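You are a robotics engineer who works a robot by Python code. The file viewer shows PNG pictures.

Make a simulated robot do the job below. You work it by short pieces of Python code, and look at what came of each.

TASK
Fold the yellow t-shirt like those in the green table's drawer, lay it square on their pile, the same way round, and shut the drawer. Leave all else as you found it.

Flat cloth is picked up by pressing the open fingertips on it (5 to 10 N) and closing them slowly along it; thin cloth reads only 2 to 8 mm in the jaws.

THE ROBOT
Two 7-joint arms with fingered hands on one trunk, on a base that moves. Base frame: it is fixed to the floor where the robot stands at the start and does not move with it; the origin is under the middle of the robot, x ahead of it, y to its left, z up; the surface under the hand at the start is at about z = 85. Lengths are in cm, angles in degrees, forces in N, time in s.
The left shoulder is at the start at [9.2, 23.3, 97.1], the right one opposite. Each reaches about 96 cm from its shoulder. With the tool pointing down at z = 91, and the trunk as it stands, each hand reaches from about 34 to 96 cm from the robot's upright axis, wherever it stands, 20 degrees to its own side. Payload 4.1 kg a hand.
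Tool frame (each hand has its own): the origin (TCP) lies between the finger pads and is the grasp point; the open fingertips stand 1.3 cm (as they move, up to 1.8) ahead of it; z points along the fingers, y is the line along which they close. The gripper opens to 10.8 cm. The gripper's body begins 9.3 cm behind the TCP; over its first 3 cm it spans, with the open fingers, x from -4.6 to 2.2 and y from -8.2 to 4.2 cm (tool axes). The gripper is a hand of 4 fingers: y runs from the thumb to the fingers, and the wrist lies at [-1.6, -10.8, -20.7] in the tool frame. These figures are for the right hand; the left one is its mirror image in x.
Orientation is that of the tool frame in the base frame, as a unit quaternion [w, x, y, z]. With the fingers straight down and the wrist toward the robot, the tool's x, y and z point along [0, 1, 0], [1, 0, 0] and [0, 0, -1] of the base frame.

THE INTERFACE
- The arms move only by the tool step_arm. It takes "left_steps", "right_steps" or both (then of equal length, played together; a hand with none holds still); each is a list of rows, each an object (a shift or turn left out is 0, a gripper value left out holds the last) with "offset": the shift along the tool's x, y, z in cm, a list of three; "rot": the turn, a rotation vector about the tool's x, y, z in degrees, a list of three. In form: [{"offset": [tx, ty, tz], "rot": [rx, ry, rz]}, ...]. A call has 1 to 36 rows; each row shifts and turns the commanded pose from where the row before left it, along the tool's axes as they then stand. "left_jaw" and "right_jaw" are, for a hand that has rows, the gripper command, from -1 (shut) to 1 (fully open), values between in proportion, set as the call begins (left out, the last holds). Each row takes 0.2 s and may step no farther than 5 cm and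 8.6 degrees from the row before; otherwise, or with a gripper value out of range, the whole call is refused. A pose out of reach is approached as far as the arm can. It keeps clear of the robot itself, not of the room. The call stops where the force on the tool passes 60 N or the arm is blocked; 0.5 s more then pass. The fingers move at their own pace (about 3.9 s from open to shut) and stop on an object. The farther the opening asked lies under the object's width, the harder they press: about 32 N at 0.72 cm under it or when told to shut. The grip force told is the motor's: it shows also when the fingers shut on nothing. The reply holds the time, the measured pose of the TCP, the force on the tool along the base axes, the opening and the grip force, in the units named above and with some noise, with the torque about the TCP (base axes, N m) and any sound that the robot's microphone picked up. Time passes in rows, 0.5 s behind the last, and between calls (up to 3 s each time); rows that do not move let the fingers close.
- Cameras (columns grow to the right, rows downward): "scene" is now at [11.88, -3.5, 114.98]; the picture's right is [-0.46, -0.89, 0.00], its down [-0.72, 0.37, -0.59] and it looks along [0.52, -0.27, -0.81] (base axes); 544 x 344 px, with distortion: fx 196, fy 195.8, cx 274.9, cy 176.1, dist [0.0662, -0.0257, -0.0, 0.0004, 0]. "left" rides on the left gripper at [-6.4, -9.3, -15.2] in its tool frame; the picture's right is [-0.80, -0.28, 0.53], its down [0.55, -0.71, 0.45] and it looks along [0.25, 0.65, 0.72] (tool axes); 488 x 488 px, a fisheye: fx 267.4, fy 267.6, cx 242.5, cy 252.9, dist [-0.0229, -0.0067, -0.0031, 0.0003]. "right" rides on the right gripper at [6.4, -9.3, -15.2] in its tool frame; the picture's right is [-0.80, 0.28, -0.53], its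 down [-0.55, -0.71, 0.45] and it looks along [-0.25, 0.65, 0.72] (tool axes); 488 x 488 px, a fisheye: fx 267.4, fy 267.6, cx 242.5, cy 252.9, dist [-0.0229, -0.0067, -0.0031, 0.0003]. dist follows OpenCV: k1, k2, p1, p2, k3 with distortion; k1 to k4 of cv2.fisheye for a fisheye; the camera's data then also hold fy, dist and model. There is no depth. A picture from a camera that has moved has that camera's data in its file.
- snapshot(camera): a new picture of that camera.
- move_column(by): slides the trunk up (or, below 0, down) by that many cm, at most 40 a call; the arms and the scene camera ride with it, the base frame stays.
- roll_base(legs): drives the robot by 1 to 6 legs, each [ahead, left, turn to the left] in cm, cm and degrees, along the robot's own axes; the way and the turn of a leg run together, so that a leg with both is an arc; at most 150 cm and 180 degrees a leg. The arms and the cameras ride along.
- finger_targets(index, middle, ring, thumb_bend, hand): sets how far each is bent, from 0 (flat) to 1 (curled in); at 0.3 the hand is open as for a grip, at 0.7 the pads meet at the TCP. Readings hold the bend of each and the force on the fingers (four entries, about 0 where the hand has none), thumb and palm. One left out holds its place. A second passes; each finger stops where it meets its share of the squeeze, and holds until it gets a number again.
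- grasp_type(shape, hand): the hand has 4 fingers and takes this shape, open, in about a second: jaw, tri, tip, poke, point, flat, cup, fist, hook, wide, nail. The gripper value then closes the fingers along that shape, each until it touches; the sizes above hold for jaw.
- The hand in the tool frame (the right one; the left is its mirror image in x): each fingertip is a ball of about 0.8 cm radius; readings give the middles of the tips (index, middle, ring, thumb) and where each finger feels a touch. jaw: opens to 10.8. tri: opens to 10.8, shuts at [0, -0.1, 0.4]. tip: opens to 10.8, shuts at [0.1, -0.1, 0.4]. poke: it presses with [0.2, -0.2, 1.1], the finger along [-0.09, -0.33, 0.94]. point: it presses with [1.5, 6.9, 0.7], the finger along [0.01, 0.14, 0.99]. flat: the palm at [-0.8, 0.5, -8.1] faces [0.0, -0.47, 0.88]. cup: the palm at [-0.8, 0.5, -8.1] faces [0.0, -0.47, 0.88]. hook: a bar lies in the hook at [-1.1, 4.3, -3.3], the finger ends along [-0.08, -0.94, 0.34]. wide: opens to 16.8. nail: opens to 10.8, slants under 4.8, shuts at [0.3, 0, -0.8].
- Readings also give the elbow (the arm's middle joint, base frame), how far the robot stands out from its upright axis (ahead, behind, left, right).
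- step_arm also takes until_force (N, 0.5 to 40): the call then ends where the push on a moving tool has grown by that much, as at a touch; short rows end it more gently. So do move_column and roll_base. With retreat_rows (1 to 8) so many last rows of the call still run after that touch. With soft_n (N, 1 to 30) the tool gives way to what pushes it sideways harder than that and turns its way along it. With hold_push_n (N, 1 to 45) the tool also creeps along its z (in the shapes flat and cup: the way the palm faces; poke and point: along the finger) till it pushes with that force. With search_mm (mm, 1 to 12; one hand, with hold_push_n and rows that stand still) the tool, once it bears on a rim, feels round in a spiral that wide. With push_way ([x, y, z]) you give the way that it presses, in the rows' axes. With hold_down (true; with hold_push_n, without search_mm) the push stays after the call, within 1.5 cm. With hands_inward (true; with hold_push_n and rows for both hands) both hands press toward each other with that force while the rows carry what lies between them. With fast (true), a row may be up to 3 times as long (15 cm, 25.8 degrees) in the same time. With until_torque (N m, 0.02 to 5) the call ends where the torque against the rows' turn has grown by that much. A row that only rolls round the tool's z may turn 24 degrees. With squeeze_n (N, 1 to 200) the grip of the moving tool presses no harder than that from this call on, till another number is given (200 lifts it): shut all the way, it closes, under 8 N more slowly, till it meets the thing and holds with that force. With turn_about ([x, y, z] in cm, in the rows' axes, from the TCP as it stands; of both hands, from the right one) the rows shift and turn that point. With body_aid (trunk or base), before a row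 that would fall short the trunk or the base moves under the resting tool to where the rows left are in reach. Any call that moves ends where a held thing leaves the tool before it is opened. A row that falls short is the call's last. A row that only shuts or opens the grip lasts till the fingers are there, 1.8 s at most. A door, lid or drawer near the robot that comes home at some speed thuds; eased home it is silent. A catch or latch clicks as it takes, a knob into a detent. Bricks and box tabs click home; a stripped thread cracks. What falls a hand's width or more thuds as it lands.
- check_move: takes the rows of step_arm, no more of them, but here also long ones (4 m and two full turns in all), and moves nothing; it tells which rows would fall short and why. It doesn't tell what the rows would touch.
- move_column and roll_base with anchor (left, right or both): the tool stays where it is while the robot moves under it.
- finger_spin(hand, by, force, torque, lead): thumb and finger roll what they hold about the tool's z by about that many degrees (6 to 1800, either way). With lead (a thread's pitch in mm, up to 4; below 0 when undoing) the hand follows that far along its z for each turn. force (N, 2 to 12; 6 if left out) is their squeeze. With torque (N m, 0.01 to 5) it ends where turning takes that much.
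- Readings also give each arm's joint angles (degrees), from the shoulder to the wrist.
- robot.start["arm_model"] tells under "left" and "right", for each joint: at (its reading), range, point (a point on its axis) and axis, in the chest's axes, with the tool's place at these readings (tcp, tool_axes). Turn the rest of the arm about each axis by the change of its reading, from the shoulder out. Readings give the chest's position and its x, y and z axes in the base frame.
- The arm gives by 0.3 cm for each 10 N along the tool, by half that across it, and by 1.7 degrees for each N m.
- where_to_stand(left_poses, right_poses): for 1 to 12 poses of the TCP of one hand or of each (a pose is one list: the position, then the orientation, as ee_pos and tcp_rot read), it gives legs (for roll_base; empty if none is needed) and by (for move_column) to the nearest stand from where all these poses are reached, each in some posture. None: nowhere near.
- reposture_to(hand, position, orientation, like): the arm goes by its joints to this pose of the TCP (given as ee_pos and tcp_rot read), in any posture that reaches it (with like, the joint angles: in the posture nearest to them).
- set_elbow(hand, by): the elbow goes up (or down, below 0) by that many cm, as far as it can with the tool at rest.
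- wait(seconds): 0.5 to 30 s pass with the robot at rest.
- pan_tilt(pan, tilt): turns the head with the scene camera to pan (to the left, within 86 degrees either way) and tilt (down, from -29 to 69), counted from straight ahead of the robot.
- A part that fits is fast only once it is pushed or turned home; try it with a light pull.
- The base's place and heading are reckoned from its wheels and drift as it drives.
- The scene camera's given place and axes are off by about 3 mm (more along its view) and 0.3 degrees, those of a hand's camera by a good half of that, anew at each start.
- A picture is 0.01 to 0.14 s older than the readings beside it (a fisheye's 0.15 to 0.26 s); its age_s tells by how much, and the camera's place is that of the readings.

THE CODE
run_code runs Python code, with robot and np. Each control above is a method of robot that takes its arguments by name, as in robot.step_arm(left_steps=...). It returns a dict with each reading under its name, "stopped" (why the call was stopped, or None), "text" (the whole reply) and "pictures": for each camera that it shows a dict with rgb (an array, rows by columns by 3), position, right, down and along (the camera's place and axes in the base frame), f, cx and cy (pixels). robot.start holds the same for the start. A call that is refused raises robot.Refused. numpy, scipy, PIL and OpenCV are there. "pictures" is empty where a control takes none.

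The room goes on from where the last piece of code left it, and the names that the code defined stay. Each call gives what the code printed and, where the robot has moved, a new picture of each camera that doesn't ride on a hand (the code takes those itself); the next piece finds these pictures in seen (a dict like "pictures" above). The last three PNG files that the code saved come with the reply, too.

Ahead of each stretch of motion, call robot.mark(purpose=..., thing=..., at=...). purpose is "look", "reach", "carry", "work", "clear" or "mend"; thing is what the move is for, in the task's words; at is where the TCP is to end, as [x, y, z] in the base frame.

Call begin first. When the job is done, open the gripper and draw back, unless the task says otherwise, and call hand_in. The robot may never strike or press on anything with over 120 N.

Request:
begin()

```text
The code runs in /workdir/runs/start0.
t: 0.0
left_ee_pos: [65.19, 5.63, 84.64]
left_tcp_rot: [-0.001, 0.707, 0.707, 0.0]
left_wrist_force: [0.0, 0.0, 0.0]
left_moment: [0.0, 0.0, 0.0]
left_width: 10.75
left_grip_force: 0.1
left_shape: jaw
left_bend: [0.3, 0.3, 0.3, 0.3]
left_finger forces: [0.1, 0.0, 0.1, 0.0, 0.0, 0.0]
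left_fingertips: [[-0.86, 6.12, 0.32], [1.01, 6.16, 0.36], [2.84, 6.24, -0.04], [0.7, -6.1, 0.16]]
left_joint angles: [92.7, 48.1, -68.7, 95.2, -112.5, 81.9, -112.2]
left_elbow: [43.4, 38.8, 104.8]
right_ee_pos: [46.16, -49.14, 92.46]
right_tcp_rot: [-0.001, 0.707, 0.707, 0.001]
right_wrist_force: [0.0, 0.0, 0.0]
right_moment: [0.0, 0.0, 0.0]
right_width: 10.78
right_grip_force: 0.1
right_shape: jaw
right_bend: [0.3, 0.3, 0.3, 0.3]
right_finger forces: [0.0, 0.0, 0.1, 0.1, 0.1, 0.0]
right_fingertips: [[0.96, 6.11, 0.35], [-1.07, 6.24, 0.5], [-2.8, 6.29, -0.01], [-0.72, -6.13, 0.17]]
right_joint angles: [19.9, 142.0, -41.2, 112.6, -32.1, 29.6, 160.9]
right_elbow: [3.1, -49.2, 123.6]
trunk travel left (down, up): [-45.6, 48.4]
robot x, y, heading: [-0.19, 0.07, 0.1]
stands out: [73.0, 29.0, 46.0, 62.0]
chest position: [0.31, -0.12, 94.89]
chest axes: [[1.0, 0.0, -0.0033], [0.0, 1.0, 0.0013], [0.0033, -0.0013, 1.0]]
head pan, tilt: [-27.3, 53.9]
at 0 s; pictures: scene
```

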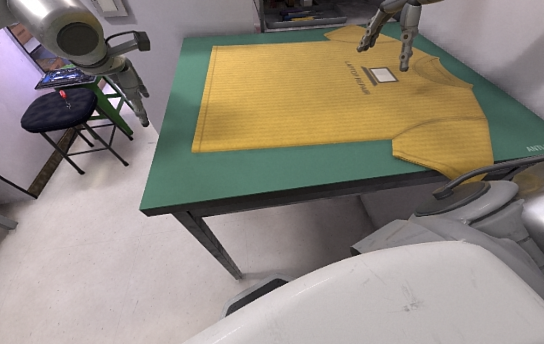

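```python
import numpy as np, cv2
from PIL import Image
print(robot.start.keys())
p=robot.start['pictures']['scene']
print({k:v for k,v in p.items() if k!='rgb'})
def save(p,name,s=2):
    im=Image.fromarray(np.asarray(p['rgb']).astype(np.uint8))
    im=im.resize((im.width*s,im.height*s),Image.LANCZOS); im.save(name)
save(p,'s0.png',3)
l=robot.snapshot(camera='left'); r=robot.snapshot(camera='right')
print(l.keys())
L0=l['pictures']['left']; R0=r['pictures']['right']
print({k:v for k,v in L0.items() if k!='rgb'})
print({k:v for k,v in R0.items() if k!='rgb'})
save(L0,'l0.png'); save(R0,'r0.png')
print(robot.start['arm_model'])
```

```text
dict_keys(['stopped', 'text', 't', 'left_ee_pos', 'left_tcp_rot', 'left_wrist_force', 'left_moment', 'left_width', 'left_grip_force', 'left_shape', 'left_bend', 'left_finger forces', 'left_fingertips', 'left_joint angles', 'left_elbow', 'right_ee_pos', 'right_tcp_rot', 'right_wrist_force', 'right_moment', 'right_width', 'right_grip_force', 'right_shape', 'right_bend', 'right_finger forces', 'right_fingertips', 'right_joint angles', 'right_elbow', 'trunk travel left (down, up)', 'robot x, y, heading', 'stands out', 'chest position', 'chest axes', 'head pan, tilt', 'pictures', 'arm_model'])
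{'position': array([ 11.88,  -3.5 , 114.98]), 'right': array([-4.587e-01, -8.886e-01,  4.000e-04]), 'down': array([-0.7197,  0.3713, -0.5867]), 'along': array([ 0.5212, -0.2694, -0.8098]), 'f': 196.0, 'cx': 274.9, 'cy': 176.1, 'fy': 195.8, 'dist': array([ 0.0662, -0.0257, -0.    ,  0.0004,  0.    ]), 'model': 'radial', 'age_s': 0.047}
dict_keys(['stopped', 'text', 'taken', 'pictures'])
{'position': array([55.87, -0.76, 99.88]), 'right': array([-0.2847, -0.7969, -0.533 ]), 'down': array([-0.7061,  0.5503, -0.4455]), 'along': array([ 0.6483,  0.2496, -0.7193]), 'f': 267.4, 'cx': 242.5, 'cy': 252.9, 'fy': 267.6, 'dist': array([-0.0229, -0.0067, -0.0031,  0.0003]), 'model': 'fisheye', 'age_s': 0.213}
{'position': array([ 36.98, -42.69, 107.76]), 'right': array([ 0.2836, -0.7993,  0.5299]), 'down': array([-0.7054, -0.5482, -0.4494]), 'along': array([ 0.6496, -0.2464, -0.7192]), 'f': 267.4, 'cx': 242.5, 'cy': 252.9, 'fy': 267.6, 'dist': array([-0.0229, -0.0067, -0.0031,  0.0003]), 'model': 'fisheye', 'age_s': 0.246}
{'left': {'at': [92.69, 48.13, -68.72, 95.18, -112.49, 81.94, -112.19], 'range': [[-66.0, 170.0], [-23.0, 147.0], [-147.0, 147.0], [2.0, 144.0], [-164.0, 164.0], [-115.0, 115.0], [-172.0, 172.0]], 'point': [[6.69, 16.69, 0.03], [8.85, 23.37, 2.2], [18.69, 28.88, 4.42], [43.08, 38.97, 10.0], [49.94, 30.54, 11.88], [53.71, 7.5, 10.84], [57.04, 7.49, 6.46]], 'axis': [[0.001, -0.9557, -0.2943], [-0.0501, -0.294, 0.9545], [-0.8561, -0.4796, -0.1926], [0.2334, -0.0262, -0.972], [-0.3819, 0.9168, -0.1164], [0.737, 0.3781, 0.5603], [-0.6057, 0.0016, 0.7957]], 'slides': [False, False, False, False, False, False, False], 'tcp': [64.63, 5.84, -9.8], 'tool_axes': [[0.0006, 1.0, -0.0016], [1.0, -0.0006, 0.0049], [0.0049, -0.0016, -1.0]]}, 'right': {'at': [19.86, 142.05, -41.19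, 112.61, -32.09, 29.58, 160.88], 'range': [[-66.0, 170.0], [-23.0, 147.0], [-147.0, 147.0], [2.0, 144.0], [-164.0, 164.0], [-115.0, 115.0], [-172.0, 172.0]], 'point': [[6.69, -16.45, 0.07], [7.43, -23.77, 0.21], [5.17, -30.94, 8.89], [2.71, -49.03, 28.76], [12.71, -53.08, 26.5], [34.58, -50.54, 18.65], [37.92, -50.53, 14.28]], 'axis': [[-0.001, -0.955, 0.2967], [-0.9395, -0.1008, -0.3275], [-0.1966, -0.6241, 0.7562], [0.4076, 0.6494, 0.642], [0.8988, -0.1611, -0.4076], [0.2596, 0.945, 0.1989], [0.6073, 0.0004, -0.7944]], 'slides': [False, False, False, False, False, False, False], 'tcp': [45.55, -48.91, -1.97], 'tool_axes': [[-0.0006, 1.0, 0.0], [1.0, 0.0006, 0.0069], [0.0069, 0.0, -1.0]]}}
at 0 s; pictures: s0.png, l0.png, r0.png
```

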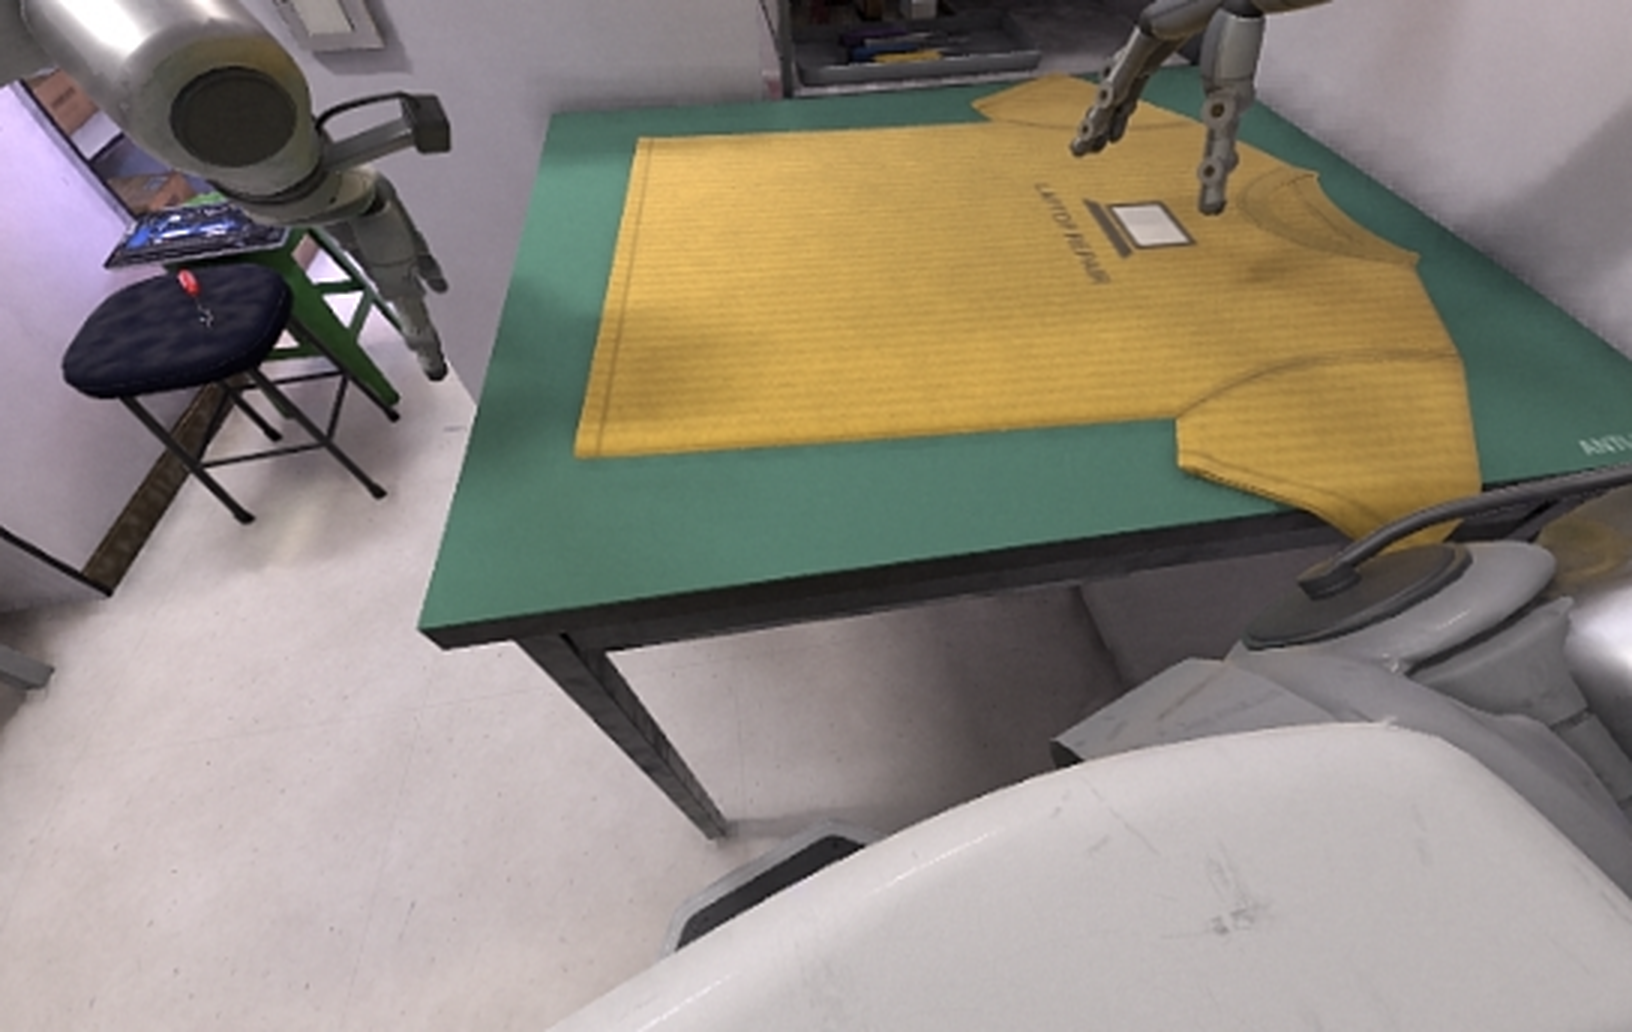

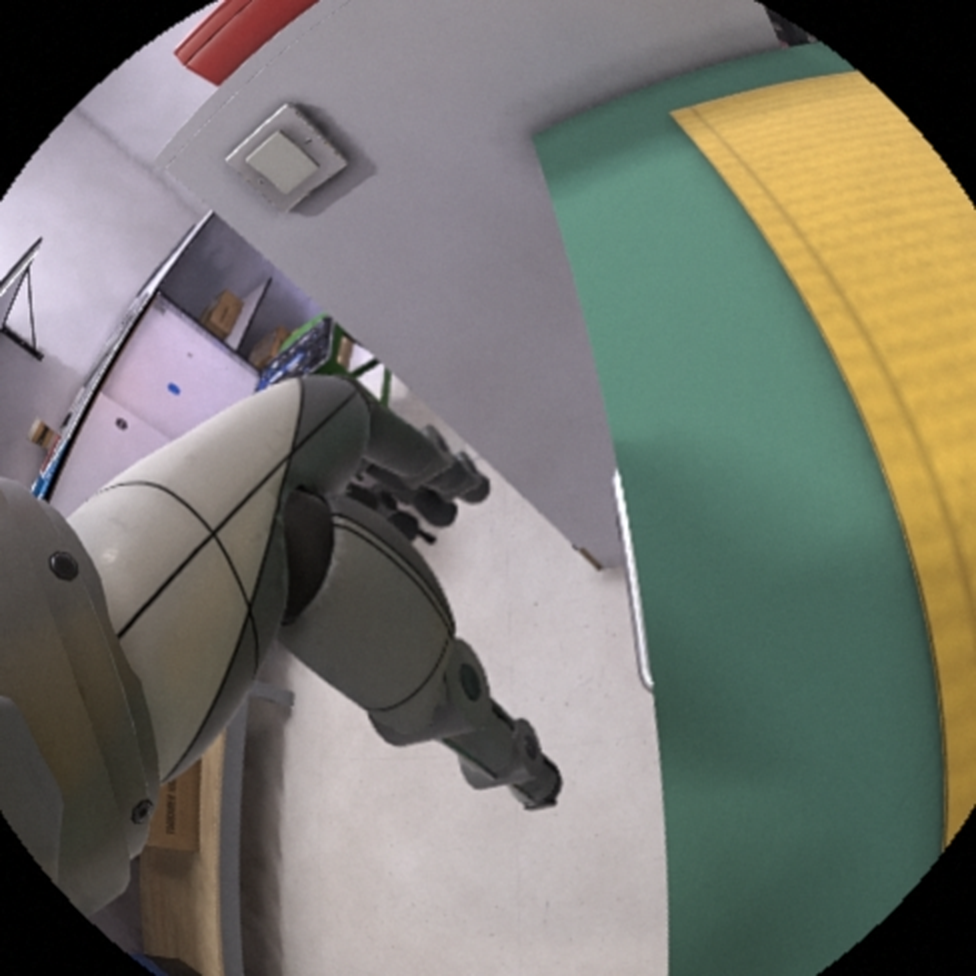

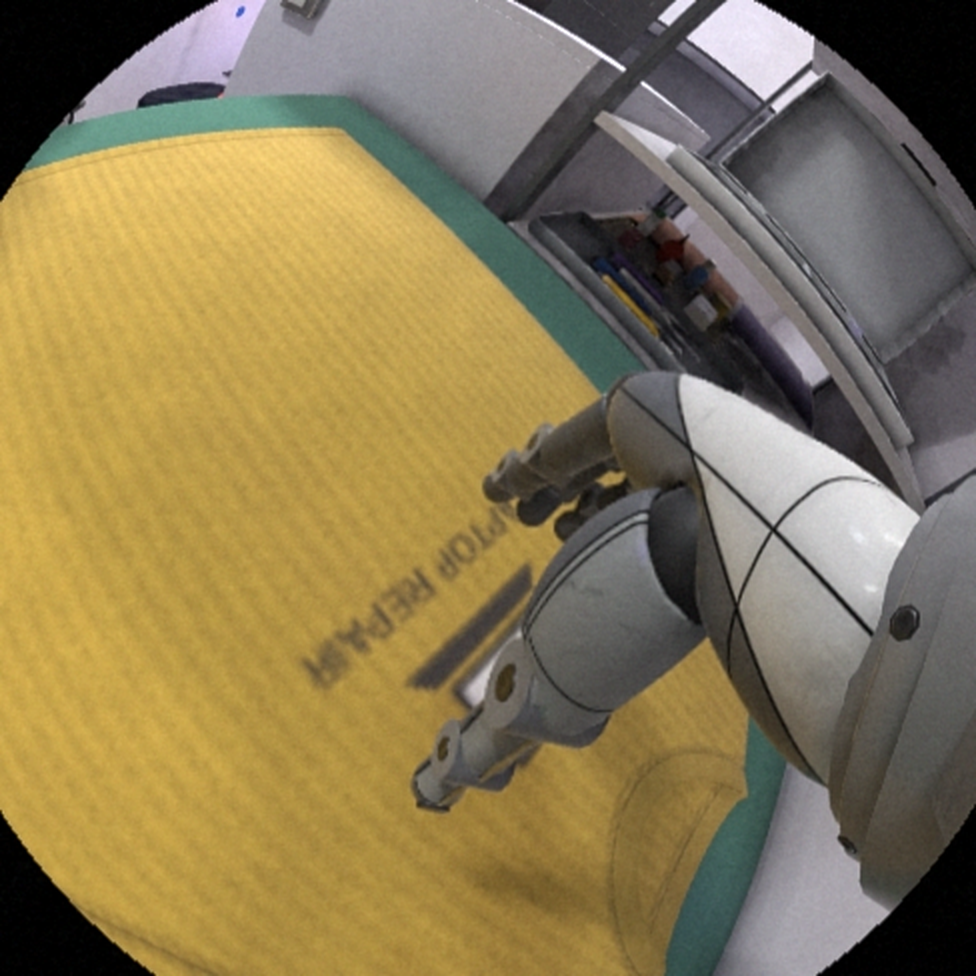

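```python
from scipy.spatial.transform import Rotation as Rot
def ray(p,u,v):
    K=np.array([[p['f'],0,p['cx']],[0,p['fy'],p['cy']],[0,0,1.]])
    pt=np.array([[[u,v]]],float)
    if p['model']=='fisheye':
        x=(u-p['cx'])/p['f']; y=(v-p['cy'])/p['fy']; td=np.hypot(x,y); k=p['dist']; t=td
        for _ in range(30):
            f=t*(1+k[0]*t**2+k[1]*t**4+k[2]*t**6+k[3]*t**8)-td
            df=1+3*k[0]*t**2+5*k[1]*t**4+7*k[2]*t**6+9*k[3]*t**8
            t-=f/df
        d=np.array([np.sin(t)*x/max(td,1e-9),np.sin(t)*y/max(td,1e-9),np.cos(t)])
    else:
        x,y=cv2.undistortPointsIter(pt,K,np.array(p['dist']),None,None,(3,100,1e-9))[0,0]; d=np.array([x,y,1])
    w=d[0]*p['right']+d[1]*p['down']+d[2]*p['along']
    return np.array(p['position']),w/np.linalg.norm(w)
def onz(p,u,v,z):
    o,d=ray(p,u,v); return o+d*(z-o[2])/d[2]
def proj(p,P):
    P=np.atleast_2d(np.array(P,float))-p['position']
    c=np.stack([P@p['right'],P@p['down'],P@p['along']],-1)
    k=p['dist']
    if p['model']=='fisheye':
        r=np.hypot(c[:,0],c[:,1]); t=np.arctan2(r,c[:,2]); td=t*(1+k[0]*t**2+k[1]*t**4+k[2]*t**6+k[3]*t**8)
        x=td*c[:,0]/np.maximum(r,1e-9); y=td*c[:,1]/np.maximum(r,1e-9); bad=t>1.15
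    else:
        x=c[:,0]/c[:,2]; y=c[:,1]/c[:,2]; r2=x*x+y*y; f=1+k[0]*r2+k[1]*r2**2+k[4]*r2**3
        bad=(c[:,2]<=0)|(r2>3.3)
        x,y=x*f+2*k[2]*x*y+k[3]*(r2+2*x*x), y*f+k[2]*(r2+2*y*y)+2*k[3]*x*y
    uv=np.stack([x*p['f']+p['cx'],y*p['fy']+p['cy']],-1); uv[bad]=-1e4
    return uv
def tri(obs):
    A=np.zeros((3,3)); b=np.zeros(3); rs=[]
    for p,u,v in obs:
        o,d=ray(p,u,v); M=np.eye(3)-np.outer(d,d); A+=M; b+=M@o; rs.append((o,M))
    X=np.linalg.solve(A,b); return X.round(2),[round(float(np.linalg.norm(M@(X-o))),2) for o,M in rs]
S0=p
c3=lambda u,v:((u+.5)/3-.5,(v+.5)/3-.5)
c2=lambda u,v:((u+.5)/2-.5,(v+.5)/2-.5)
print('shirt far hem corner',tri([(S0,*c3(638,138)),(L0,*c2(670,111)),(R0,*c2(344,128))]))
print('table far corner',tri([(S0,*c3(551,114)),(L0,*c2(532,134)),(R0,*c2(352,96))]))
print('collar',tri([(S0,*c3(1316,173)),(R0,*c2(745,795))]))
print('logo',tri([(S0,*c3(1130,256)),(R0,*c2(410,685))]))
```

```text
shirt far hem corner (array([ 90.06, -19.54,  85.43]), [0.17, 0.24, 0.36])
table far corner (array([103.09, -12.55,  84.76]), [0.25, 0.17, 0.42])
collar (array([ 47.64, -77.52,  85.85]), [0.33, 0.33])
logo (array([ 44.69, -50.02,  86.4 ]), [0.38, 0.38])
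at 0 s; pictures: none, as the robot has not moved
```

```python
for n,(u,v) in dict(tblNL=(419,628),tblFL=(551,114),tblN2=(1481,483),tblR1=(1256,103),tblR2=(1630,358),tblF2=(1180,68),hemN=(576,457),hemF=(638,138),pitN=(1177,417),slvN1=(1178,464),shN=(1461,354),colN=(1418,262),colF=(1316,173),slvF1=(971,103),pitF=(988,121),slvF2=(1057,75)).items():
    print(n,onz(S0,*c3(u,v),85.0).round(1))
def ortho(p,z,org,ex,ey,xr,yr,res=8,name=None,grid=10):
    # image: right = ex, up = ey
    xs=np.arange(xr[0],xr[1],1/res); ys=np.arange(yr[1],yr[0],-1/res)
    X,Y=np.meshgrid(xs,ys)
    P=np.array([org[0],org[1],z])+X[...,None]*np.array([ex[0],ex[1],0])+Y[...,None]*np.array([ey[0],ey[1],0])
    uv=proj(p,P.reshape(-1,3)).reshape(X.shape+(2,)).astype(np.float32)
    im=cv2.remap(np.asarray(p['rgb']).astype(np.uint8),uv[...,0],uv[...,1],cv2.INTER_CUBIC)
    im=np.ascontiguousarray(im)
    if grid:
        ov=im.copy()
        for gx in np.arange(np.ceil(xr[0]/grid)*grid,xr[1],grid):
            c=int(round((gx-xr[0])*res)); cv2.line(ov,(c,0),(c,im.shape[0]),(0,255,255),1); cv2.putText(im,'%g'%gx,(c+2,12),0,0.4,(255,0,0),1);cv2.putText(ov,'%g'%gx,(c+2,12),0,0.4,(255,0,0),1)
        for gy in np.arange(np.ceil(yr[0]/grid)*grid,yr[1],grid):
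            r_=int(round((yr[1]-gy)*res)); cv2.line(ov,(0,r_),(im.shape[1],r_),(0,255,255),1); cv2.putText(im,'%g'%gy,(2,r_-2),0,0.4,(255,0,0),1);cv2.putText(ov,'%g'%gy,(2,r_-2),0,0.4,(255,0,0),1)
        im=cv2.addWeighted(im,0.7,ov,0.3,0)
    if name: Image.fromarray(im).save(name)
    return im
ortho(S0,85,[0,0],[0,-1],[1,0],(-30,130),(-10,120),res=7,name='o0.png');
```

```text
tblNL [35.5  9.4 85. ]
tblFL [101.6 -12.4  85. ]
tblN2 [ 15.2 -52.4  85. ]
tblR1 [ 64.3 -89.8  85. ]
tblR2 [ 17.4 -75.4  85. ]
tblF2 [ 77.3 -90.7  85. ]
hemN [44.4 -1.1 85. ]
hemF [ 90.8 -19.8  85. ]
pitN [ 28.5 -40.3  85. ]
slvN1 [ 25.2 -36.9  85. ]
shN [ 23.7 -64.1  85. ]
colN [ 33.1 -73.4  85. ]
colF [ 48.6 -80.3  85. ]
slvF1 [ 81.4 -59.9  85. ]
pitF [ 76.1 -58.6  85. ]
slvF2 [ 83.4 -75.   85. ]
at 0 s; pictures: o0.png
```

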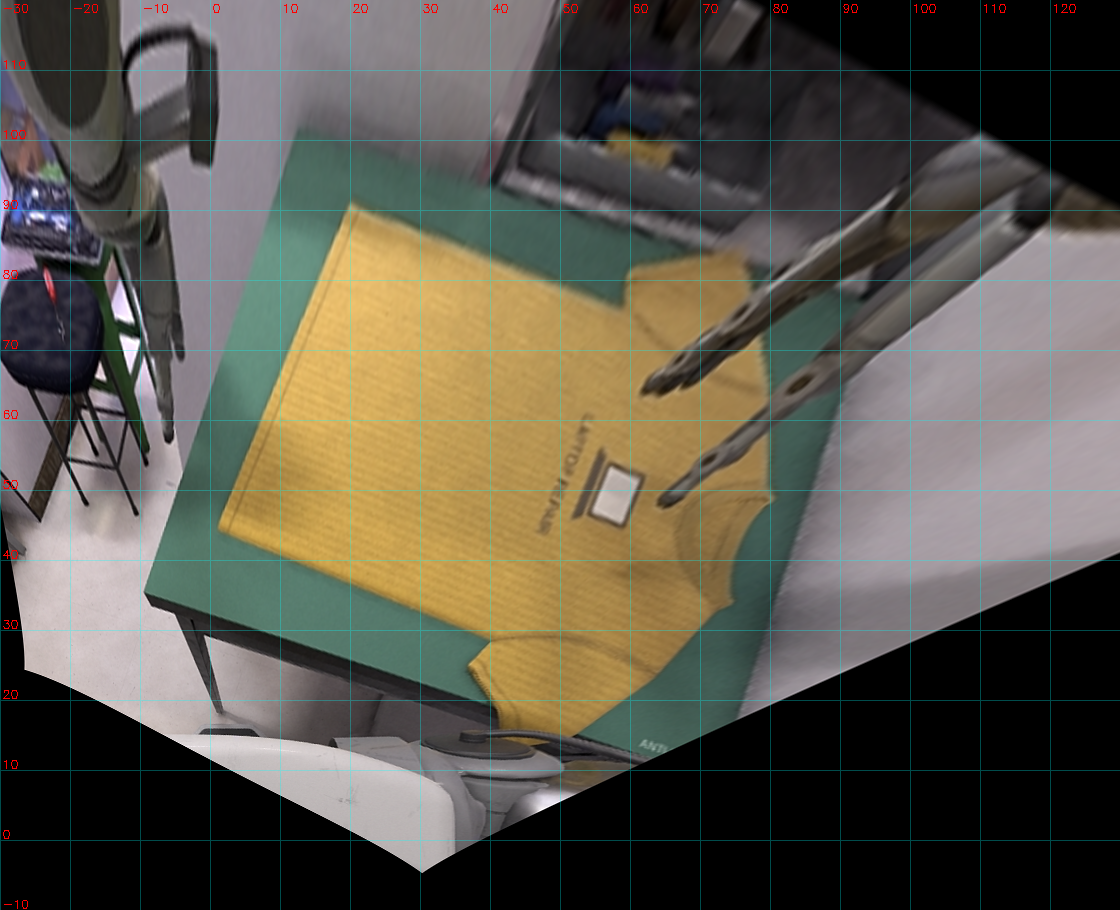

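```python
O=np.array([35.5,9.4]); A=np.array([-0.312,-0.950]); B=np.array([0.950,-0.312])
def toT(P): 
    P=np.array(P,float); d=P[:2]-O; return np.array([d@A,d@B]+list(P[2:])).round(1)
def frT(a,b,z=None):
    q=O+a*A+b*B
    return np.array([q[0],q[1],z]) if z is not None else q
for z in (80,78,76,74,72):
    print(z,toT(onz(L0,*c2(617,470),z)),toT(onz(L0,*c2(648,685),z)))
for uv in [(532,134),(580,290),(612,440),(655,700),(668,900)]: print(toT(onz(L0,*c2(*uv),85)))
robot.mark(purpose='look',thing="green table's drawer",at=[65.2,5.6,84.6])
r=robot.pan_tilt(pan=30,tilt=42)
print(r['text'][:200])
s=robot.snapshot(camera='scene'); S1=s['pictures']['scene']; save(S1,'s1.png',3)
```

```text
80 [-1.7 36.8 80. ] [-1.8 26.8 80. ]
78 [-2.2 38.2 78. ] [-2.3 27.2 78. ]
76 [-2.7 39.7 76. ] [-2.8 27.7 76. ]
74 [-3.2 41.1 74. ] [-3.3 28.1 74. ]
72 [-3.7 42.6 72. ] [-3.9 28.5 72. ]
[-0.1 69.7 85. ]
[-0.2 43.9 85. ]
[-0.4 34.5 85. ]
[-0.4 25.2 85. ]
[-0.4 19.3 85. ]
t: 1.7
left_ee_pos: [65.19, 5.59, 84.66]
left_tcp_rot: [-0.002, 0.707, 0.707, -0.001]
left_wrist_force: [0.1, 1.0, 0.3]
left_moment: [-0.15, 0.03, -0.08]
left_width: 10.75
left_grip_force: 0.2
left_sh
at 2 s; pictures: scene, s1.png
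```

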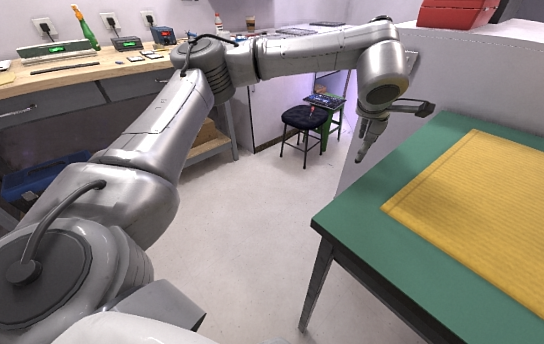

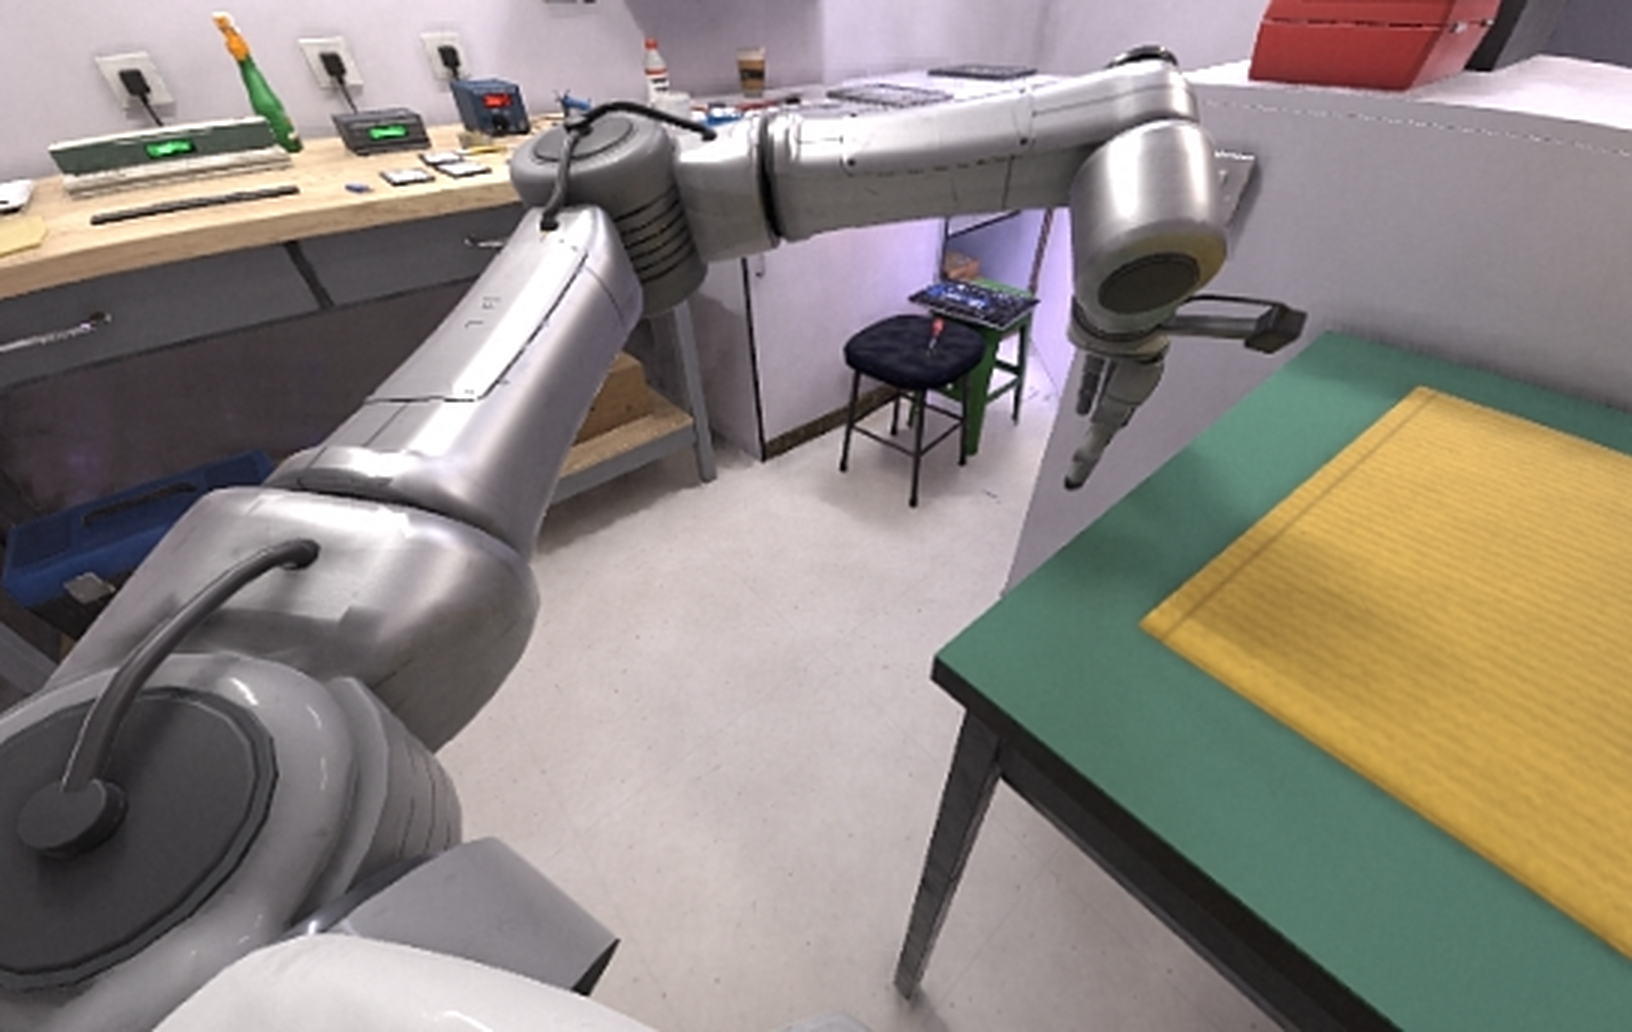

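```python
print({k:v for k,v in S1.items() if k!='rgb'})
for n,(u,v) in dict(leg=(908,998),benchleg=(707,482),cab=(765,460),stool=(913,505),stool2=(843,470),part=(1003,595)).items():
    P=onz(S1,*c3(u,v),0); print(n,P.round(0),toT(P))
for n,(u,v) in dict(tblNL=(935,657),tblFL=(1330,332),hemN=(1140,625),hemF=(1421,387)).items():
    P=onz(S1,*c3(u,v),85); print(n,P.round(1),toT(P))
for n,(u,v) in dict(bench1=(0,275),bench2=(510,180)).items():
    P=onz(S1,*c3(u,v),90); print(n,P.round(1),toT(P))
print('partition foot',toT(onz(L0,*c2(600,570),0)))
i1=ortho(S1,0,O,A,B,(-200,60),(-100,200),res=3,name='o1.png',grid=20)
i2=ortho(S0,85,O,A,B,(-10,100),(-10,80),res=10,name='o2.png',grid=10)
```

```text
{'position': array([ 12.62,   4.03, 116.61]), 'right': array([ 0.4987, -0.8668, -0.0027]), 'down': array([-0.5832, -0.3332, -0.7408]), 'along': array([ 0.6412,  0.3711, -0.6717]), 'f': 196.0, 'cx': 274.9, 'cy': 176.1, 'fy': 195.8, 'dist': array([ 0.0662, -0.0257, -0.    ,  0.0004,  0.    ]), 'model': 'radial', 'age_s': 0.02}
leg [37.  4.  0.] [5.1 3.  0. ]
benchleg [125. 113.   0.] [-126.4   52.3    0. ]
cab [144. 104.   0.] [-123.5   73.7    0. ]
stool [147.  51.   0.] [-74.  93.   0.]
stool2 [152.  78.   0.] [-101.7   89.4    0. ]
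part [125.  16.  -0.] [-33.7  82.9  -0. ]
tblNL [35.7  9.3 85. ] [ 0.   0.2 85. ]
tblFL [103.1 -13.3  85. ] [ 0.4 71.3 85. ]
hemN [44.9 -1.4 85. ] [ 7.4 12.4 85. ]
hemF [ 92.1 -20.8  85. ] [11.  63.1 85. ]
bench1 [ 27.9 131.1  90. ] [-113.3  -45.2   90. ]
bench2 [ 91.3 115.4  90. ] [-118.1   20.    90. ]
partition foot [-29.4  70.9   0. ]
at 2 s; pictures: o1.png, o2.png
```

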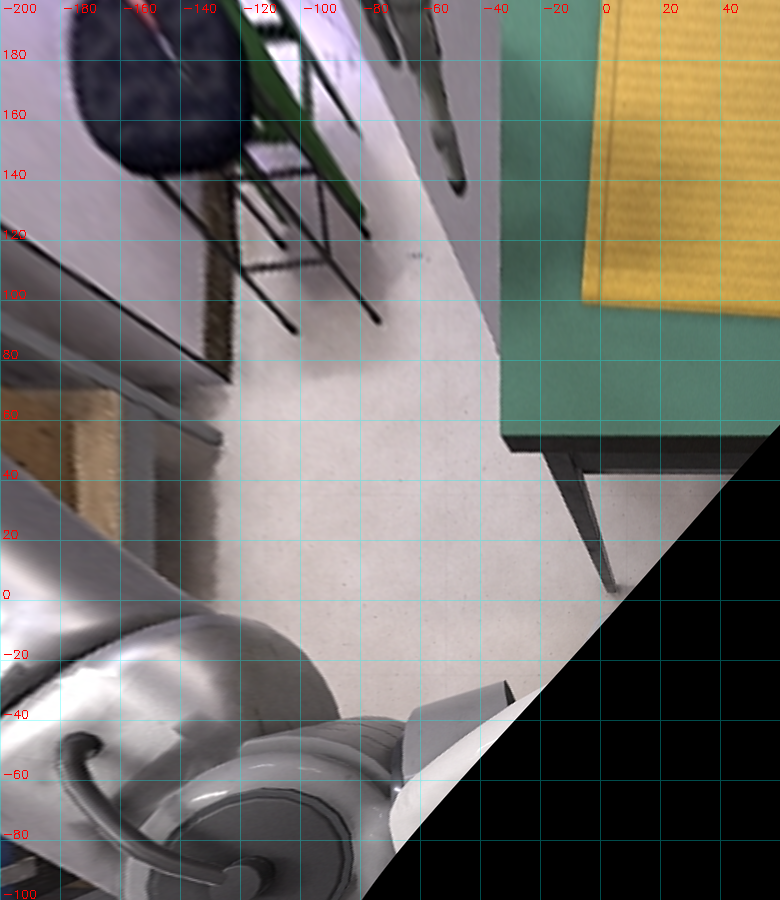

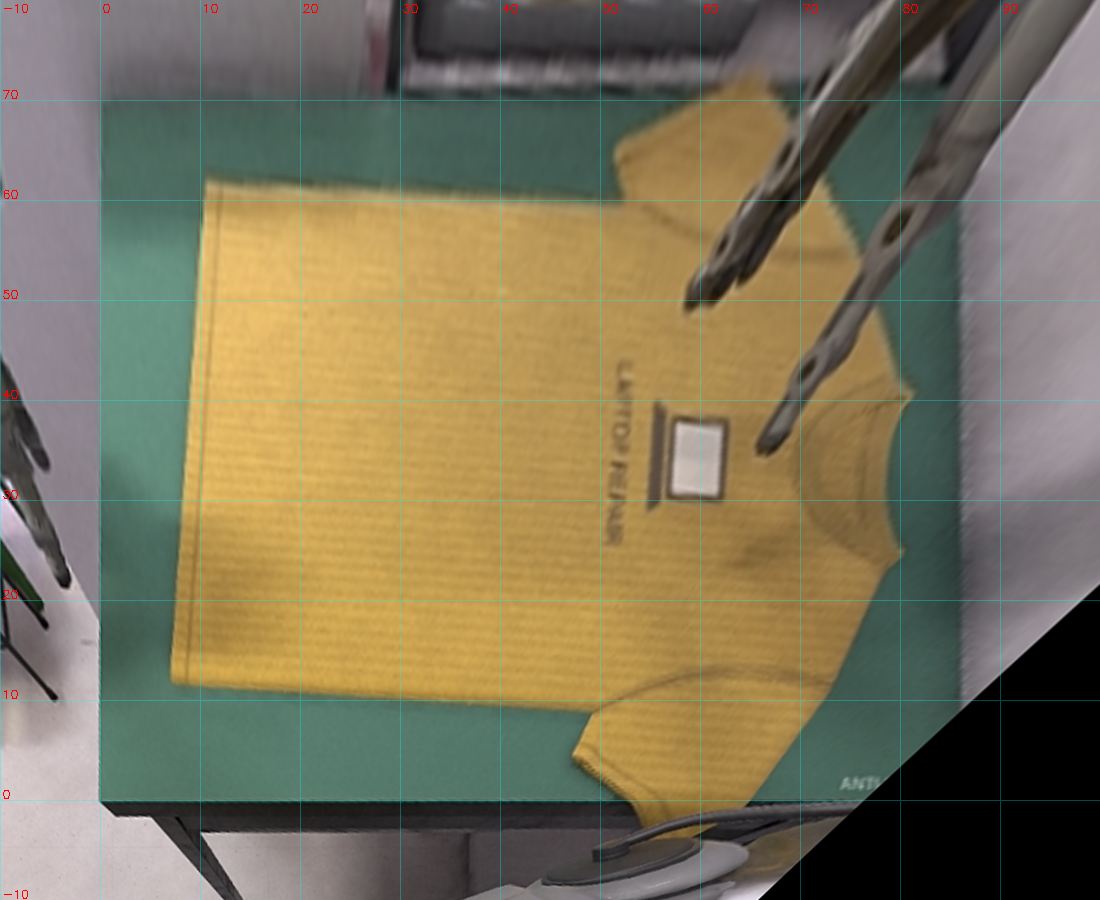

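```python
from scipy.spatial.transform import Slerp
from scipy.interpolate import PchipInterpolator
ST=dict(r)   # last reading
def upd(r):
    global ST
    if 'left_ee_pos' in r: ST=dict(r)
    return r
def q2R(q): return Rot.from_quat([q[1],q[2],q[3],q[0]])
def R2q(R): q=R.as_quat(); return [float(q[3]),float(q[0]),float(q[1]),float(q[2])]
def cur(h): return np.array(ST[h+'_ee_pos'],float), q2R(ST[h+'_tcp_rot'])
A3=np.array([A[0],A[1],0.]);A3/=np.linalg.norm(A3); B3=np.array([B[0],B[1],0.]);B3/=np.linalg.norm(B3); Z3=np.array([0,0,1.])
def vT(a,b,z): return a*A3+b*B3+z*Z3
def Rzy(z,y):
    z=np.array(z,float); z/=np.linalg.norm(z); y=np.array(y,float); y-=z*(y@z); y/=np.linalg.norm(y)
    return Rot.from_matrix(np.stack([np.cross(y,z),y,z],1))
def rows_of(poses,start):
    rows=[]; p0,R0_=start
    for p1,R1 in poses:
        rows.append({'offset':[float(x) for x in R0_.inv().apply(p1-p0)],'rot':[float(x) for x in (R0_.inv()*R1).as_rotvec(degrees=True)]})
        p0,R0_=p1,R1
    return rows
def chk(left=None,right=None):
    kw={}
    if left: kw['left_steps']=rows_of(left,cur('left'))
    if right: kw['right_steps']=rows_of(right,cur('right'))
    return robot.check_move(**kw)
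def Rh(yaw,pitch):
    d=vT(np.cos(np.radians(yaw))*np.cos(np.radians(pitch)),np.sin(np.radians(yaw))*np.cos(np.radians(pitch)),-np.sin(np.radians(pitch)))
    return Rzy(d,Z3)
for yaw,pitch in [(0,0),(0,20),(20,20),(30,20),(30,0)]:
    Rg=Rh(yaw,pitch)
    c=chk(left=[(frT(-16,33,78),Rg),(frT(-3,34,74),Rg),(frT(-20,34,74),Rg),(frT(-30,34,74),Rg),(frT(-42,34,74),Rg)])
    print(yaw,pitch,c['text'])
Rg=Rh(0,15)
print(robot.where_to_stand(left_poses=[list(frT(-3,35,74))+R2q(Rg),list(frT(-42,35,74))+R2q(Rg)])['text'])
```

```text
0 0 left hand would fall short: row 1, 2, 3, 4, 5 (row 1: joint 5 at its end (1 is at the shoulder); short by 1.4 cm and 14.0 degrees; no clear posture reaches the last pose from here; it does with the base 30.0 cm ahead and 0.0 to the left and the trunk moved by -15.0; with body_aid the robot looks for a place from which the rows are in reach)
left fingertips at the last pose, as now bent (base frame): [[79.9, 38.7, 80.2], [81.7, 38.1, 80.3], [83.5, 37.9, 80.3], [81.5, 38.4, 68.0]]
0 20 left hand would fall short: row 1, 2, 3, 4, 5 (row 1: the arm is stretched; short by 1.1 cm and 10.0 degrees; no clear posture reaches the last pose from here; it does with the base 21.2 cm ahead and 21.2 to the left; with body_aid the robot looks for a place from which the rows are in reach)
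left fingertips at the last pose, as now bent (base frame): [[79.2, 36.7, 79.7], [81.0, 36.1, 79.8], [82.8, 35.9, 79.9], [82.1, 40.4, 68.3]]
20 20 left hand would fall short: row 3, 4, 5 (row 3: the arm is stretched; short by 2.0 cm and 0.0 degrees; no clear posture reaches the last pose from here; it does with the base 20.0 cm ahead and 0.0 to the left and the trunk moved by -15.0; with body_aid the robot looks for a place from which the rows are in reach)
left fingertips at the last pose, as now bent (base frame): [[80.0, 36.3, 79.7], [81.9, 36.3, 79.8], [83.7, 36.8, 79.9], [81.5, 40.7, 68.3]]
30 20 left hand would fall short: row 4, 5 (row 4: joint 4 at its end (1 is at the shoulder); short by 5.2 cm and 0.0 degrees; no clear posture reaches the last pose from here; it does with the base 20.0 cm ahead and 0.0 to the left; with body_aid the robot looks for a place from which the rows are in reach)
left fingertips at the last pose, as now bent (base frame): [[80.5, 36.2, 79.7], [82.3, 36.5, 79.8], [84.0, 37.3, 79.9], [81.2, 40.8, 68.3]]
30 0 left hand would fall short: row 3, 4, 5 (row 3: joint 5 at its end (1 is at the shoulder); short by 0.7 cm and 0.0 degrees; no clear posture reaches the last pose from here; it does with the base 20.0 cm ahead and 0.0 to the left and the trunk moved by -15.0; with body_aid the robot looks for a place from which the rows are in reach)
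left fingertips at the last pose, as now bent (base frame): [[80.1, 38.2, 80.2], [81.9, 38.6, 80.3], [83.6, 39.4, 80.3], [81.6, 38.7, 68.0]]
legs: [[30.0, 37.5, 0.0]]
by: -10.0
at 2 s; pictures: scene
```

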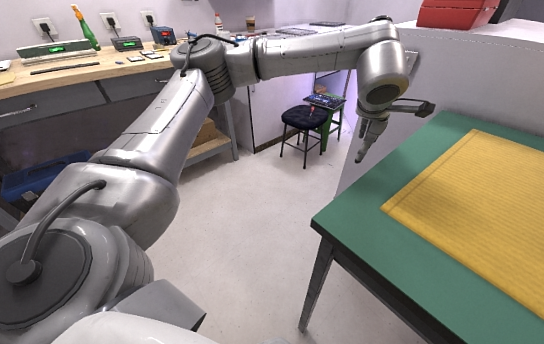

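```python
AM=robot.start['arm_model']
def fk(h,q,full=False):
    m=AM[h]; dq=np.radians(np.array(q)-np.array(m['at']))
    R=np.eye(3); t=np.zeros(3); pts=[]; axs=[]
    for i in range(7):
        ax=np.array(m['axis'][i]); ax=ax/np.linalg.norm(ax); pt=np.array(m['point'][i])
        pts.append(R@pt+t); axs.append(R@ax)
        Ri=Rot.from_rotvec(ax*dq[i]).as_matrix(); ti=pt-Ri@pt
        t=R@ti+t; R=R@Ri
    P=R@np.array(m['tcp'])+t; Rt=R@np.array(m['tool_axes']).T
    return (P,Rt,np.array(pts),np.array(axs)) if full else (P,Rt)
def ik(h,P,Rm,q0,it=60):
    q=np.array(q0,float); rg=np.array(AM[h]['range']); mid=rg.mean(1); half=(rg[:,1]-rg[:,0])/2
    for k in range(it):
        p_,R_,pts,axs=fk(h,q,True)
        e=np.r_[P-p_,20*Rot.from_matrix(Rm@R_.T).as_rotvec()]
        J=np.r_[np.cross(axs,p_-pts).T,20*axs.T]
        Jp=J.T@np.linalg.inv(J@J.T+1.0*np.eye(6))
        u=(q-mid)/half
        dq=Jp@e+((np.eye(7)-Jp@J)@(-0.1*u**5) if k<it-10 else 0)
        dq=np.clip(dq,-0.3,0.3)
        q=np.clip(q+np.degrees(dq),rg[:,0]+1,rg[:,1]-1)
    p_,R_=fk(h,q)
    return q,np.linalg.norm(P-p_),np.degrees(np.linalg.norm(Rot.from_matrix(Rm@R_.T).as_rotvec()))
HB=np.degrees(np.arctan2(B[1],B[0]))
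def virt(poses,a,b,hd,dz=0):
    # poses as they'd be relative to the robot where it stands now, were it at table (a,b), heading hd from b, trunk dz higher
    x,y,th=ST['robot x, y, heading']; c=frT(a,b,dz); Rv=Rot.from_euler('z',th-(HB+hd),degrees=True)
    return [(Rv.apply(P-c)+np.array([x,y,0]),Rv*R_) for P,R_ in poses]
print(HB, tri([(S0,*c3(832,820)),(S1,*c3(850,1015))]))
for z in (20,25,30,35): print(z,onz(S0,*c3(832,820),z).round(0),onz(S0,*c3(670,930),z).round(0),onz(S0,*c3(1055,742),z+50).round(0))
for a,b,hd in [(-15,-31,0),(-25,-31,0),(-25,-25,0),(-35,-25,0),(-35,-25,-15)]:
  for yaw,pitch in [(0,20),(15,20),(25,20)]:
    Rg=Rh(yaw,pitch)
    c=chk(left=virt([(frT(-16,33,78),Rg),(frT(-3,34,74),Rg),(frT(-20,34,74),Rg),(frT(-30,34,74),Rg),(frT(-42,34,74),Rg)],a,b,hd))
    print(a,b,hd,yaw,pitch,c['text'].split('\n')[0][:150])
```

```text
-18.181268977358943 (array([  4.32,   1.21, 168.  ]), [0.43, 0.43])
20 [ 26. -12.  20.] [25. 13. 20.] [ 16. -25.  70.]
25 [ 25. -12.  25.] [24. 12. 25.] [ 15. -22.  75.]
30 [ 25. -11.  30.] [23. 11. 30.] [ 15. -20.  80.]
35 [ 24. -11.  35.] [23. 10. 35.] [ 14. -18.  85.]
-15 -31 0 0 20 every row is in reach
-15 -31 0 15 20 every row is in reach
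-15 -31 0 25 20 every row is in reach
-25 -31 0 0 20 every row is in reach
-25 -31 0 15 20 every row is in reach
-25 -31 0 25 20 every row is in reach
-25 -25 0 0 20 every row is in reach
-25 -25 0 15 20 every row is in reach
-25 -25 0 25 20 every row is in reach
-35 -25 0 0 20 every row is in reach
-35 -25 0 15 20 every row is in reach
-35 -25 0 25 20 every row is in reach
-35 -25 -15 0 20 every row is in reach
-35 -25 -15 15 20 every row is in reach
-35 -25 -15 25 20 every row is in reach
at 2 s; pictures: scene
```

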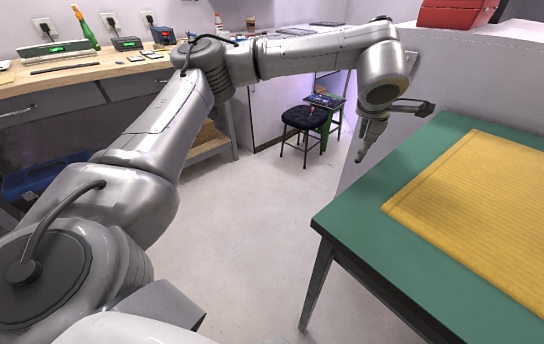

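```python
def leg_to(a,b,hd):
    x,y,th=ST['robot x, y, heading']; d=frT(a,b)-np.array([x,y]); dth=(HB+hd)-th
    t=np.radians(th+dth/2); v=np.array([np.cos(t)*d[0]+np.sin(t)*d[1],-np.sin(t)*d[0]+np.cos(t)*d[1]])
    h=np.radians(dth)/2; k=h/np.sin(h) if abs(h)>1e-6 else 1
    return [float(v[0]*k),float(v[1]*k),float(dth)]
def brief(r,hs=('left','right')):
    print('t',r.get('t'),'stopped',r.get('stopped'))
    for h in hs:
        print(h,'T',toT(r[h+'_ee_pos']),'F',r[h+'_wrist_force'],'w',r[h+'_width'],'g',r[h+'_grip_force'],'ff',r[h+'_finger forces'],'q',r[h+'_joint angles'],'elb',toT(r[h+'_elbow']))
    x,y,th=r['robot x, y, heading']; print('base T',toT([x,y]),round(th-HB,1),'chest z',r['chest position'][2], {k:v for k,v in r.items() if 'sound' in k or 'heard' in k})
lg=leg_to(-20,-30,0); print(lg)
robot.mark(purpose='reach',thing="green table's drawer",at=[float(x) for x in frT(-25.5,35,84.6)])
r=upd(robot.roll_base(legs=[lg])); brief(r); print(r['text'][-400:])
r=upd(robot.pan_tilt(pan=-12,tilt=40))
S2=robot.snapshot(camera='scene')['pictures']['scene']; save(S2,'s2.png',3)
L2=robot.snapshot(camera='left')['pictures']['left']; save(L2,'l2.png',2)
```

```text
[7.37197784237554, 39.499442366016325, -18.281268977358945]
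t 4.6 stopped None
left T [-26.6  35.3  84.6] F [-0.1, -1.0, 0.9] w 10.75 g 0.0 ff [0.1, 0.1, 0.0, 0.0, 0.0, 0.1] q [92.7, 48.1, -68.7, 95.2, -112.4, 82.0, -112.2] elb [-59.6  13.4 104.8]
right T [28.2 16.5 92.5] F [-0.5, -0.1, -0.7] w 10.78 g 0.1 ff [0.0, 0.0, 0.1, 0.0, 0.1, 0.0] q [19.9, 142.1, -41.2, 112.6, -32.0, 29.7, 160.9] elb [ 28.5 -26.5 123.6]
base T [-20.6 -29.8] 0.3 chest z 94.89 {}
.72, -6.13, 0.17]]
right_joint angles: [19.9, 142.1, -41.2, 112.6, -32.0, 29.7, 160.9]
right_elbow: [1.4, -9.4, 123.6]
trunk travel left (down, up): [-45.6, 48.4]
robot x, y, heading: [13.57, 38.28, -17.9]
stands out: [73.0, 29.0, 46.0, 62.0]
chest position: [13.81, 38.15, 94.89]
chest axes: [[0.9516, -0.3073, -0.0034], [0.3073, 0.9516, 0.0009], [0.0029, -0.0019, 1.0]]
head pan, tilt: [29.9, 42.1]
at 6 s; pictures: scene, s2.png, l2.png
```

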